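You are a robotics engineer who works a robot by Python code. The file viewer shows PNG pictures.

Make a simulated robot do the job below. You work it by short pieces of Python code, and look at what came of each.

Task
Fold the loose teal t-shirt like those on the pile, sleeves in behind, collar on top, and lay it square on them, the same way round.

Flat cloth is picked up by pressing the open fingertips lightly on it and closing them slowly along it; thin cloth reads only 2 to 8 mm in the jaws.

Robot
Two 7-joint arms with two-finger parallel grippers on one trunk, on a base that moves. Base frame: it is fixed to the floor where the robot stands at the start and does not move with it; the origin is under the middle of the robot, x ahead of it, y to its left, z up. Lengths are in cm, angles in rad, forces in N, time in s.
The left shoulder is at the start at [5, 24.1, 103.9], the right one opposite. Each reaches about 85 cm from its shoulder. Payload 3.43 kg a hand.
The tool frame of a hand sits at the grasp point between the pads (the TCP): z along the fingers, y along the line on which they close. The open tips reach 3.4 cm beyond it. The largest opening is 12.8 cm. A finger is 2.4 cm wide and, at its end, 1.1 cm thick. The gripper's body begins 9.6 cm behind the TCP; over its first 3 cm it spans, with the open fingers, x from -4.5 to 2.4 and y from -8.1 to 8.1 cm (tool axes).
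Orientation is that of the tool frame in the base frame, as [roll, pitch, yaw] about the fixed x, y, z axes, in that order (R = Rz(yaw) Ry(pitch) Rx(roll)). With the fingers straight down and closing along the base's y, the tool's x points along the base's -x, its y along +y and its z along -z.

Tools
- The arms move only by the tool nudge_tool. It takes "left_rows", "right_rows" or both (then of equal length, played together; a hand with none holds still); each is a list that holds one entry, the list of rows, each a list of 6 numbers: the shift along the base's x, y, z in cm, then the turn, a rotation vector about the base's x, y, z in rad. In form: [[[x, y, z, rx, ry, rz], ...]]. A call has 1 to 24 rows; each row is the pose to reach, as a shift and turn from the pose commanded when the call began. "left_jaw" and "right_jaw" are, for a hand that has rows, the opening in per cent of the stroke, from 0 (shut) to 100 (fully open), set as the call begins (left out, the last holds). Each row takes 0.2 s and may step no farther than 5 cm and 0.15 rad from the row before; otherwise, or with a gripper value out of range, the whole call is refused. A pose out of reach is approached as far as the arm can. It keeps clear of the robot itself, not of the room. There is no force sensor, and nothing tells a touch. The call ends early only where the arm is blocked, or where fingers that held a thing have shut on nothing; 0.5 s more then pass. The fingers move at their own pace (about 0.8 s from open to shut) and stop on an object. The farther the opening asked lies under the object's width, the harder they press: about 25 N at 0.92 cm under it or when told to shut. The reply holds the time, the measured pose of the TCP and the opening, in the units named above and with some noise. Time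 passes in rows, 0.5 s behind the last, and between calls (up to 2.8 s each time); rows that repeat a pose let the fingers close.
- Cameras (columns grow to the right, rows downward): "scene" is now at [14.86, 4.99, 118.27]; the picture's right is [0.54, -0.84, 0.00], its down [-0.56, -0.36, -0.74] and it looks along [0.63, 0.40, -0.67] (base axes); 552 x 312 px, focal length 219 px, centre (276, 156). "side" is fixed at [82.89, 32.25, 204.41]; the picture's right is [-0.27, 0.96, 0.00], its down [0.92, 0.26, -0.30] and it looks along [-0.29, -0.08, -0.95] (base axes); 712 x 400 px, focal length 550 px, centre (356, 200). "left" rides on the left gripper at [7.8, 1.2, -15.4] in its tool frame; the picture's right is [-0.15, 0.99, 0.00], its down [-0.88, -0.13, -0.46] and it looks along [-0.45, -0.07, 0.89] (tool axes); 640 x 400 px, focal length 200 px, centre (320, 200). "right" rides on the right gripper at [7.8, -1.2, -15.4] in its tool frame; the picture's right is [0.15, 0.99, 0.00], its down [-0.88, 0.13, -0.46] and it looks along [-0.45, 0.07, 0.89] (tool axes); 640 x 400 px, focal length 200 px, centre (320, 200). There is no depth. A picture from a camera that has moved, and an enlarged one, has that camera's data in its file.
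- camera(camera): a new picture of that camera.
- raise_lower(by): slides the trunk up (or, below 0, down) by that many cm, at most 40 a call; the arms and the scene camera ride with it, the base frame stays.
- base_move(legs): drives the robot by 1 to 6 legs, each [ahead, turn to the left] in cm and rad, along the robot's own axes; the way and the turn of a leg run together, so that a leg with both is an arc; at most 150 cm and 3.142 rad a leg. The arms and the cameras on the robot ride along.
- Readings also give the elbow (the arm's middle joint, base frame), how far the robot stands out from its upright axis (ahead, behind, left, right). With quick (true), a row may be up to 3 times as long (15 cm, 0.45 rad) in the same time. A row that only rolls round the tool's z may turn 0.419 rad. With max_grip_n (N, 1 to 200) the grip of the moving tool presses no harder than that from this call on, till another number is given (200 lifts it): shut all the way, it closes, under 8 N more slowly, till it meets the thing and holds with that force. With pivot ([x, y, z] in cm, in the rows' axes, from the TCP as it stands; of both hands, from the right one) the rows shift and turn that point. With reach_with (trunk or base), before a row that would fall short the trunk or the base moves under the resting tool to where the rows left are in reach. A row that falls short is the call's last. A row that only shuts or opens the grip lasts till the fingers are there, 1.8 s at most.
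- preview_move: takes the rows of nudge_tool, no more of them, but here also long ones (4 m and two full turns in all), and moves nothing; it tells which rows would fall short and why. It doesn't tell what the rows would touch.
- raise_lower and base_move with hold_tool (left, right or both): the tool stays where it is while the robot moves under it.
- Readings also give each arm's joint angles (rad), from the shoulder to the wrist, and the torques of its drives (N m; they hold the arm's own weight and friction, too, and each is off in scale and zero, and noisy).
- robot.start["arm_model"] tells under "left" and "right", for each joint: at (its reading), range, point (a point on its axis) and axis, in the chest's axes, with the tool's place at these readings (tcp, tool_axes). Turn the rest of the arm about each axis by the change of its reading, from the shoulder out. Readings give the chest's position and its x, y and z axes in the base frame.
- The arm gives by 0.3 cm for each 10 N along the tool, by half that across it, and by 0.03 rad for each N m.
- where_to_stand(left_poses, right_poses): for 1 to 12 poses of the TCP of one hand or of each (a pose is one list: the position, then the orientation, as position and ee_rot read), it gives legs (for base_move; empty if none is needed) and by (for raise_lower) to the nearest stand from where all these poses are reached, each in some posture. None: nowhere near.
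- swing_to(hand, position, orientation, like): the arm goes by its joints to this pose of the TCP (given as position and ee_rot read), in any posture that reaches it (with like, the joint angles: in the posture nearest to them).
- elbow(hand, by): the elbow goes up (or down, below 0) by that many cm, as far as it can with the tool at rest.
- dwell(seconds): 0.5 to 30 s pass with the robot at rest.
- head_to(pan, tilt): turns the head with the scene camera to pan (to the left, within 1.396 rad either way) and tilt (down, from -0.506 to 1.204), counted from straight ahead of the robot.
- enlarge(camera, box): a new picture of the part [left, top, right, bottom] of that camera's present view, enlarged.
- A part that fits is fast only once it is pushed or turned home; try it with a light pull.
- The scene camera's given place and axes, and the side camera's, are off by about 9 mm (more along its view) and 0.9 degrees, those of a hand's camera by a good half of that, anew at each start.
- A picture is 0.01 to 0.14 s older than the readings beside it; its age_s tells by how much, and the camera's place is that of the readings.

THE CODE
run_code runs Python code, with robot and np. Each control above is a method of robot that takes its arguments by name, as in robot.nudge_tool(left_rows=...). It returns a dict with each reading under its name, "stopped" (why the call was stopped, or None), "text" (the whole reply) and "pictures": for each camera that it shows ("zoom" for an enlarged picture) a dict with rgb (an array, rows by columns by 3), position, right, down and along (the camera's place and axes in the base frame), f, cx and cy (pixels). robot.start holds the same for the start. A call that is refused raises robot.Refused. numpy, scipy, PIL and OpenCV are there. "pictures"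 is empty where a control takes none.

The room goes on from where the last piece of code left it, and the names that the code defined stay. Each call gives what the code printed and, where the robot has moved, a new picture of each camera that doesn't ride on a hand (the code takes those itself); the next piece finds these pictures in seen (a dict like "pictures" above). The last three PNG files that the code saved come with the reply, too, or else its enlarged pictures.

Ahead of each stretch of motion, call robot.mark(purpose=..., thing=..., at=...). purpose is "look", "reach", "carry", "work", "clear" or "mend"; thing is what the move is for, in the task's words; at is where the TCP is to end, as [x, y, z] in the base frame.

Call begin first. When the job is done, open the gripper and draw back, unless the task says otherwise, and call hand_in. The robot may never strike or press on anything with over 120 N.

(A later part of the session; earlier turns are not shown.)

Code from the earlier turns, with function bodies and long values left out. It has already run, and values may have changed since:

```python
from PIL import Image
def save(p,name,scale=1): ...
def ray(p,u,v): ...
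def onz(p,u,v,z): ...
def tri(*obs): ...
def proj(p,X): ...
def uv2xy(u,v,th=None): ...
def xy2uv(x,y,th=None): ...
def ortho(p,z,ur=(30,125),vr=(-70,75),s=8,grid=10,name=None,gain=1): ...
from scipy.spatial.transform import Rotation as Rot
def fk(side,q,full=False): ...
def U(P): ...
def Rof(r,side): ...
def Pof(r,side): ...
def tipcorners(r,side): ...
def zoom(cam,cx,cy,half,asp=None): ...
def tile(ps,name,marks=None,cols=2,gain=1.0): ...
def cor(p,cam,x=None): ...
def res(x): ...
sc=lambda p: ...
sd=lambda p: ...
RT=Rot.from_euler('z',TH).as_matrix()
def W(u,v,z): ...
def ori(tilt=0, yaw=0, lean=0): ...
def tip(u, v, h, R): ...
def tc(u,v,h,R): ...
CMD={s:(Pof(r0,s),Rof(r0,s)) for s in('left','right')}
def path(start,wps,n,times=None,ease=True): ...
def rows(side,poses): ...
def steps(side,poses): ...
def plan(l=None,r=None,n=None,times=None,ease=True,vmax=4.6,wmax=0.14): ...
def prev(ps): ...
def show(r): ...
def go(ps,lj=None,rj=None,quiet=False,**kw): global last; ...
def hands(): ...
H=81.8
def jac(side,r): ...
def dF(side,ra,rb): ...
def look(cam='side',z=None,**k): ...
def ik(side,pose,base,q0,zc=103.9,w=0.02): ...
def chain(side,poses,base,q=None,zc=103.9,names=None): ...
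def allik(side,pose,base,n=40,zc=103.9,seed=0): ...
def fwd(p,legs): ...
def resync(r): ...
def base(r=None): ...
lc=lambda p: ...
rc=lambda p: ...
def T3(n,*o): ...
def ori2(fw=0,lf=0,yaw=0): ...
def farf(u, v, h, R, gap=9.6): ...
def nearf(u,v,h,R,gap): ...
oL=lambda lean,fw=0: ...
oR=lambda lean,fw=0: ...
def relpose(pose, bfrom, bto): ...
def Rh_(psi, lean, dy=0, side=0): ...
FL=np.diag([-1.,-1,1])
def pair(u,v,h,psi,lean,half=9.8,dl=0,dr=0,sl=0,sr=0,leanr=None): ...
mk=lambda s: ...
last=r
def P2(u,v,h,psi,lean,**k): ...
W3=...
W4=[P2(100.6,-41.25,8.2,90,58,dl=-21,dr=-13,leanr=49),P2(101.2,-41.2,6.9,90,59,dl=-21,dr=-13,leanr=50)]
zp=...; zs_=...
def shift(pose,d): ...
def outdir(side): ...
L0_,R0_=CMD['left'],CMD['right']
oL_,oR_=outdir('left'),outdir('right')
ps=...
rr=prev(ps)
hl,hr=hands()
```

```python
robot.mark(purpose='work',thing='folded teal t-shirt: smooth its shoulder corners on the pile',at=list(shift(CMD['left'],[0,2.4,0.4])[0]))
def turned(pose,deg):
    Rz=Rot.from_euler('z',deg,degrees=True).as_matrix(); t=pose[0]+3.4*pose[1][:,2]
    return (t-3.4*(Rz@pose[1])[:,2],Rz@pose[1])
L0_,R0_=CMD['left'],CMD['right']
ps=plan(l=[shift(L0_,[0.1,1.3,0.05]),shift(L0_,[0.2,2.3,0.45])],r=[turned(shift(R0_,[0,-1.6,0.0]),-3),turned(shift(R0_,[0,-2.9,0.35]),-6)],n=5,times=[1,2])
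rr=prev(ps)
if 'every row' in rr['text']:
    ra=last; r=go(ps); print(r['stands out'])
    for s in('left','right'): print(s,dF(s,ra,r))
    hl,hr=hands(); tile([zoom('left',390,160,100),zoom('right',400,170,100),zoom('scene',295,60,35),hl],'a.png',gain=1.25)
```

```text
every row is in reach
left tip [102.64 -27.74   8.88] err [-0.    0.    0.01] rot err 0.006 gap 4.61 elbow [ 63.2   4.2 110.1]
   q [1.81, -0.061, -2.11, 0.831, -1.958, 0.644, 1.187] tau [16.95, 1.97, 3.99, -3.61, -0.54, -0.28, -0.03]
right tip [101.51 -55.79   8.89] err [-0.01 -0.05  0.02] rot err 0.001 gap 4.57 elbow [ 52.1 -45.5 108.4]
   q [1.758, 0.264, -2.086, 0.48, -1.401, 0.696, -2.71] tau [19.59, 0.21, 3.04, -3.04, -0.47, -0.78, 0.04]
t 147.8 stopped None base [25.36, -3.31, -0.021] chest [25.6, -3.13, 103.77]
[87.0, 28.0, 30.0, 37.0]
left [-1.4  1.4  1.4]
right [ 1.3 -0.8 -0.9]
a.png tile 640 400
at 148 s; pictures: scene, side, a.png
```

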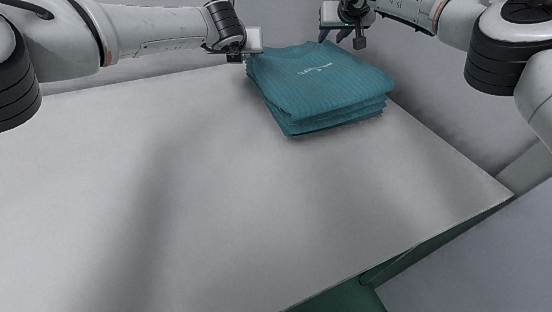

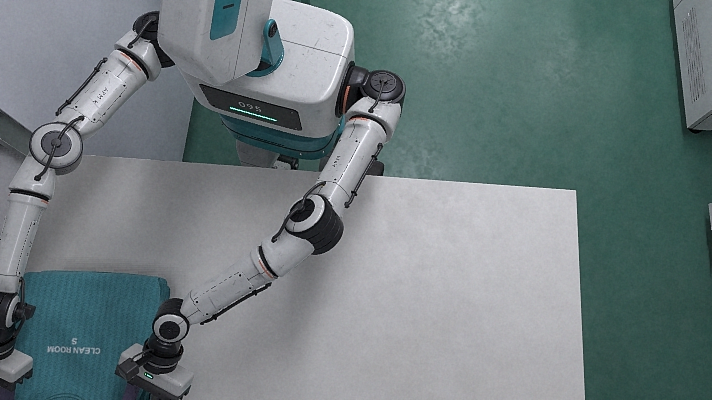

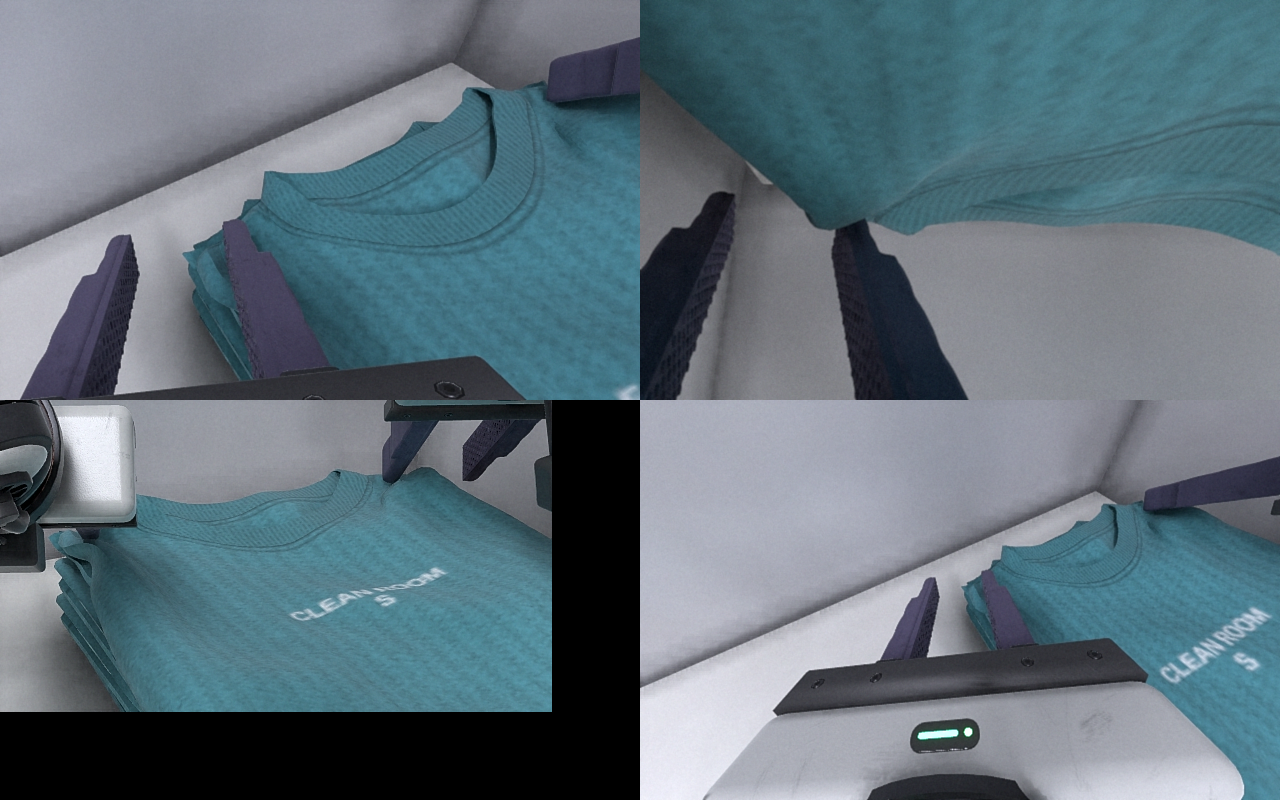

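```python
L0_,R0_=CMD['left'],CMD['right']
lw=[shift(L0_,[-1.0,0.5,4.0]),tip(94,-20,19,Rh_(90,48,-30)),tip(84,-2,24,Rh_(90,35,-42))]
rw=[shift(R0_,[-1.0,0.8,4.0]),tip(93,-45,20,Rh_(90,36,-20)@FL),tip(80,-27,25,Rh_(90,22,-25)@FL)]
B=(24.4,-8.1,-12.5); chain('right',rw,B)
robot.mark(purpose='clear',thing='folded teal t-shirt on the pile',at=list(lw[-1][0]))
ps=plan(l=lw,r=rw,n=14,times=[6,20,40]); print([steps(s,p) for s,p in ps.items()]); rr=prev(ps)
if 'every row' in rr['text']:
    r=go(ps,lj=8,rj=8); print(r['stands out'])
    hl,hr=hands(); zp=zoom('scene',318,88,55); zs_=zoom('side',110,330,70); tile([hl,hr,zp,zs_],'a.png',gain=1.2)
    A=look(z=H+7.5,ur=(62,112),vr=(-62,-22),s=14,grid=5,gain=1.3); Bm=ortho(sc(zp),H+7.5,ur=(62,112),vr=(-62,-22),s=14,grid=5,gain=1.15)
    J=Image.new('RGB',(A.width+Bm.width,A.height));J.paste(A,(0,0));J.paste(Bm,(A.width,0));J.save('b.png')
```

```text
right 0 err 0.00 [ 1.85  0.3  -2.11  0.59 -1.42  0.75 -2.65] elbow [ 51. -46. 111.] wrist [ 81. -48. 112.]
right 1 err 0.00 [ 2.07  0.2  -2.06  0.65 -1.3   1.2  -2.6 ] elbow [ 50. -43. 118.] wrist [ 79. -40. 124.]
right 2 err 0.00 [ 2.33  0.06 -1.98  0.92 -1.1   1.57 -2.17] elbow [ 47. -38. 125.] wrist [ 72. -23. 132.]
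[(np.float64(3.4270960776623447), 0.06422193473298957), (np.float64(3.9859089985693896), 0.06346045995350304)]
every row is in reach
left tip [84.71 -2.64 24.75] err [-0.03  0.03  0.06] rot err 0.002 gap 8.03 elbow [ 56.3  30.7 118.8]
   q [2.292, 0.791, -1.799, 1.552, -1.227, 1.278, 0.264] tau [11.22, -2.98, 5.99, -3.06, -0.15, -0.5, 0.05]
right tip [ 80.98 -27.5   25.5 ] err [-0.03 -0.01  0.05] rot err 0.007 gap 7.96 elbow [ 46.8 -37.8 124.4]
   q [2.321, 0.059, -1.963, 0.923, -1.117, 1.583, -2.159] tau [14.23, 2.62, 4.22, -4.14, -0.4, -0.17, -0.02]
t 151.1 stopped None base [25.36, -3.31, -0.021] chest [25.59, -3.14, 103.84]
[62.0, 28.0, 52.0, 31.0]
a.png tile 712 400
at 151 s; pictures: scene, side, a.png, b.png
```

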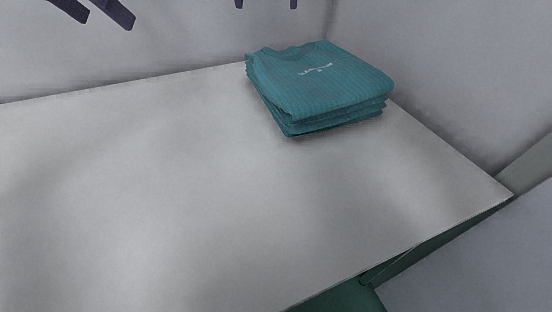

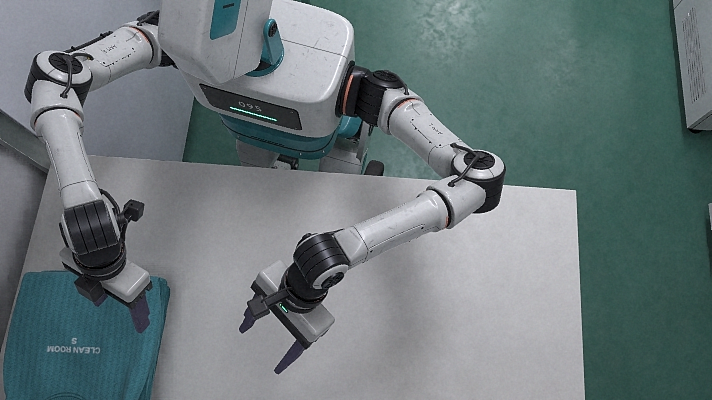

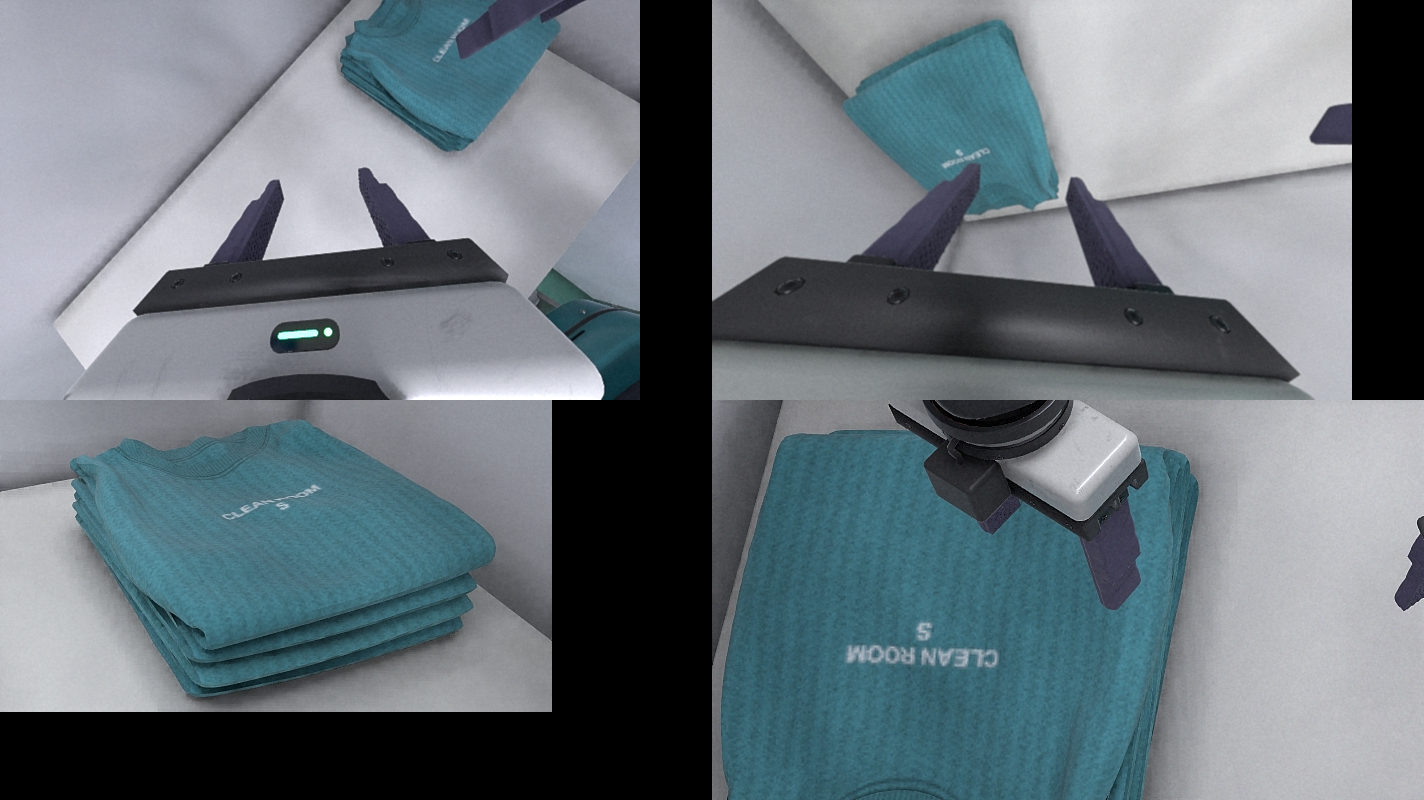

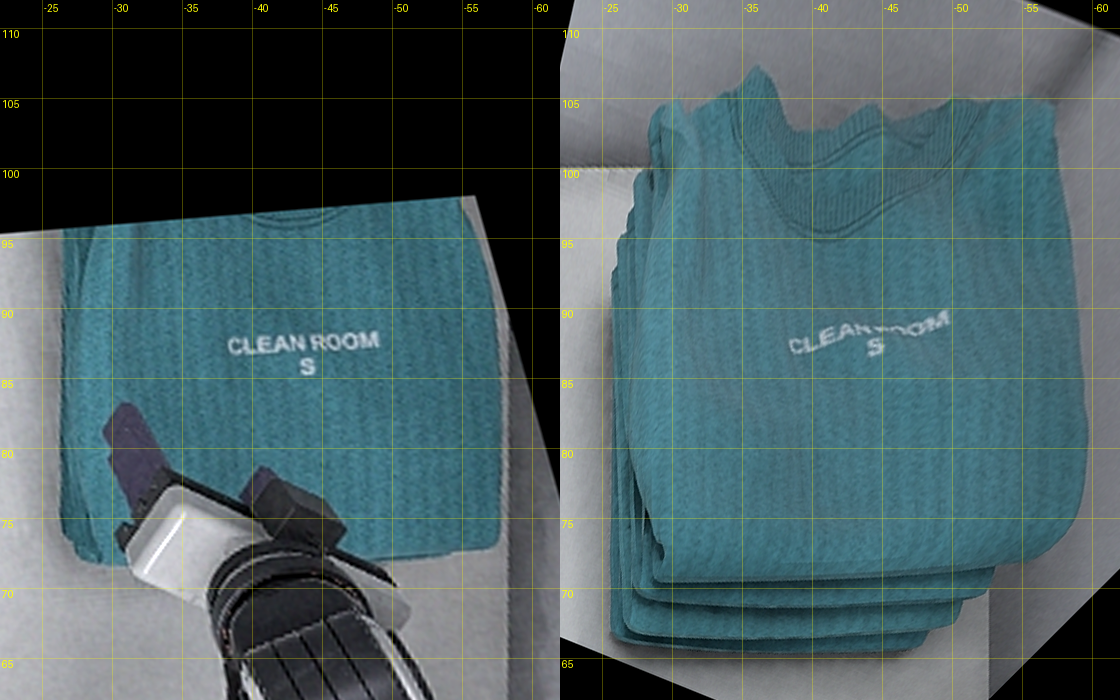

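```python
zl_=zoom('left',440,78,78); zr_=zoom('right',240,120,105); zc_=zoom('scene',290,70,35); zs2=zoom('side',100,335,65)
tile([zl_,zr_,zc_,zs2],'a.png',gain=1.25)
T3('S',(sc(zp),282,105),(sd(zs_),923-712,231)); T3('C',(sc(zp),227,117),(sd(zs_),992-712,258)); T3('M',(sc(zp),316,89),(sd(zs_),853-712,254))
T3('near-right',(sc(zp),492,150),(sd(zs_),781-712,37)); T3('near-left',(sc(zp),207,238),(sd(zs_),1168-712,60))
A=ortho(rc(hr),H+7.5,ur=(62,112),vr=(-62,-22),s=14,grid=5,gain=1.1); Bm=ortho(lc(hl),H+7.5,ur=(62,112),vr=(-62,-22),s=14,grid=5,gain=1.1)
J=Image.new('RGB',(A.width+Bm.width,A.height));J.paste(A,(0,0));J.paste(Bm,(A.width,0));J.save('b.png')
```

```text
a.png tile 712 400
S [ 85.8 -43.5] h 8.4 [0.02, 0.02]
C [ 87.2 -38.7] h 7.5 [0.02, 0.02]
M [ 87.7 -48.2] h 8.2 [0.06, 0.06]
near-right [ 73.2 -57.2] h 7.8 [0.25, 0.25]
near-left [ 72.4 -29.5] h 7.0 [0.26, 0.26]
at 151 s; pictures: a.png, b.png
```

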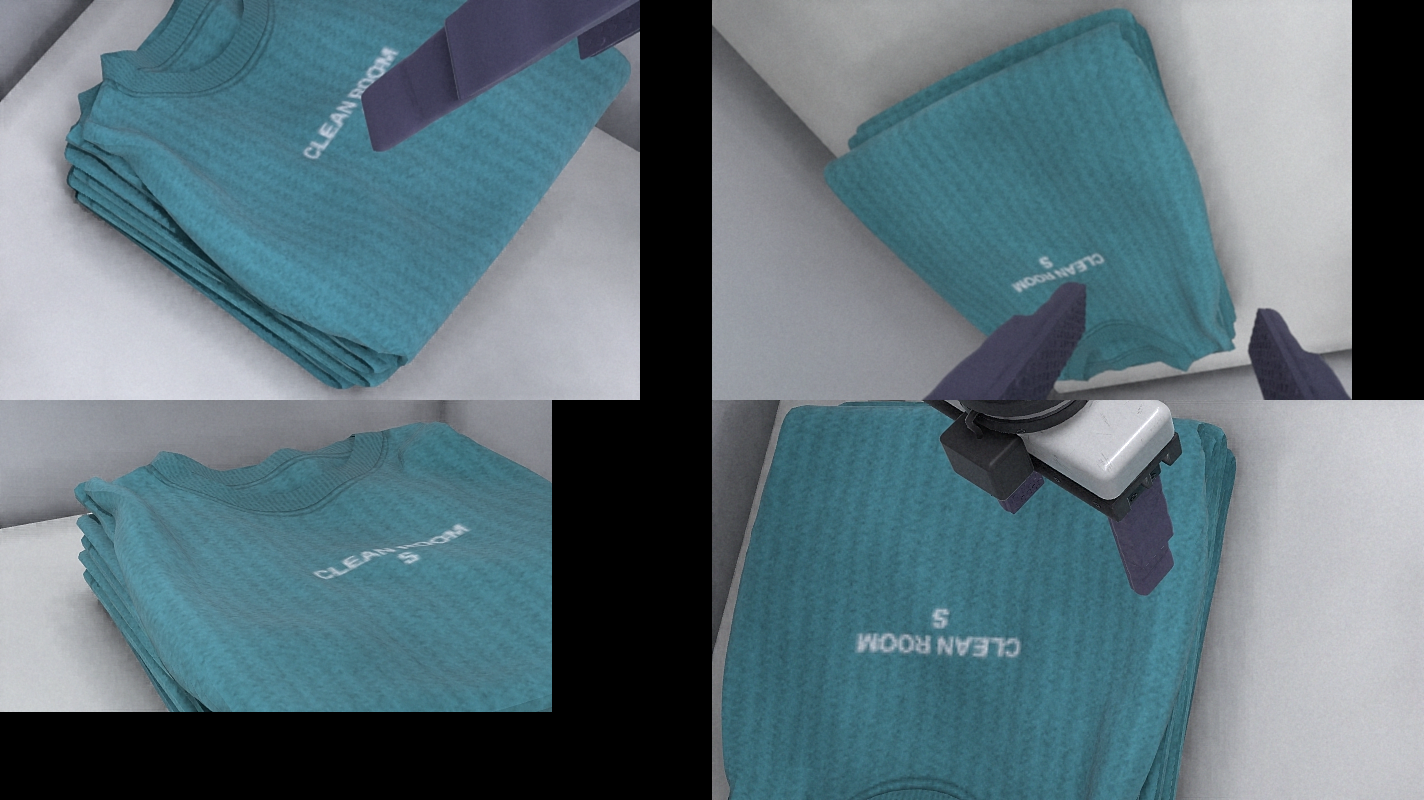

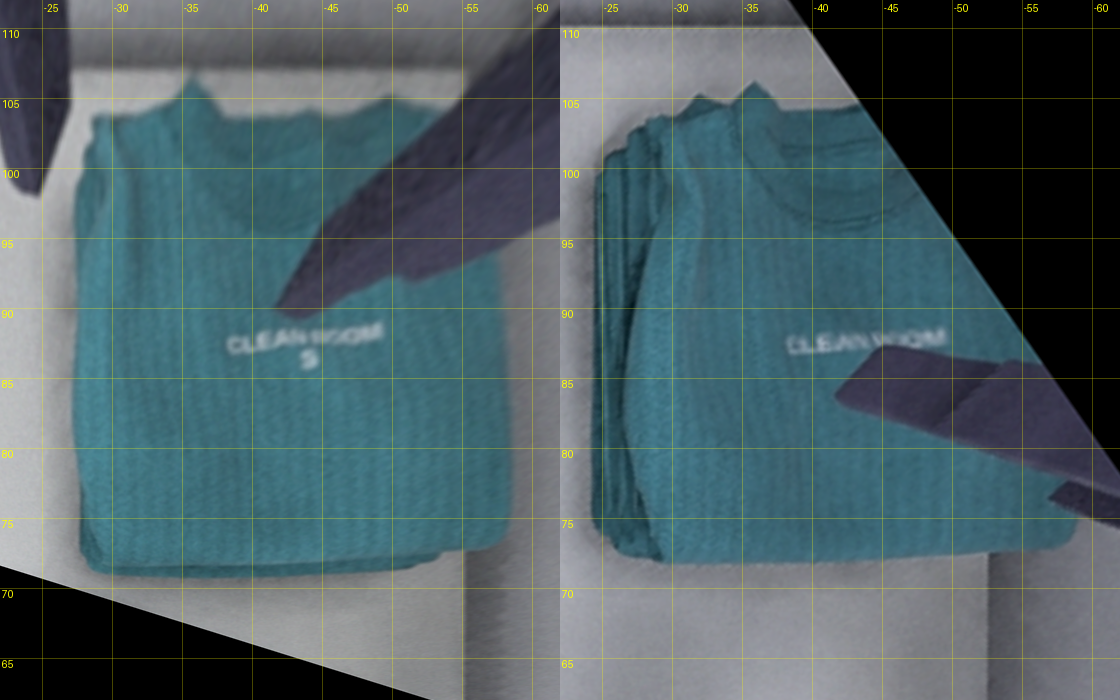

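Request:
hand_in()

```text
Handed in.
```

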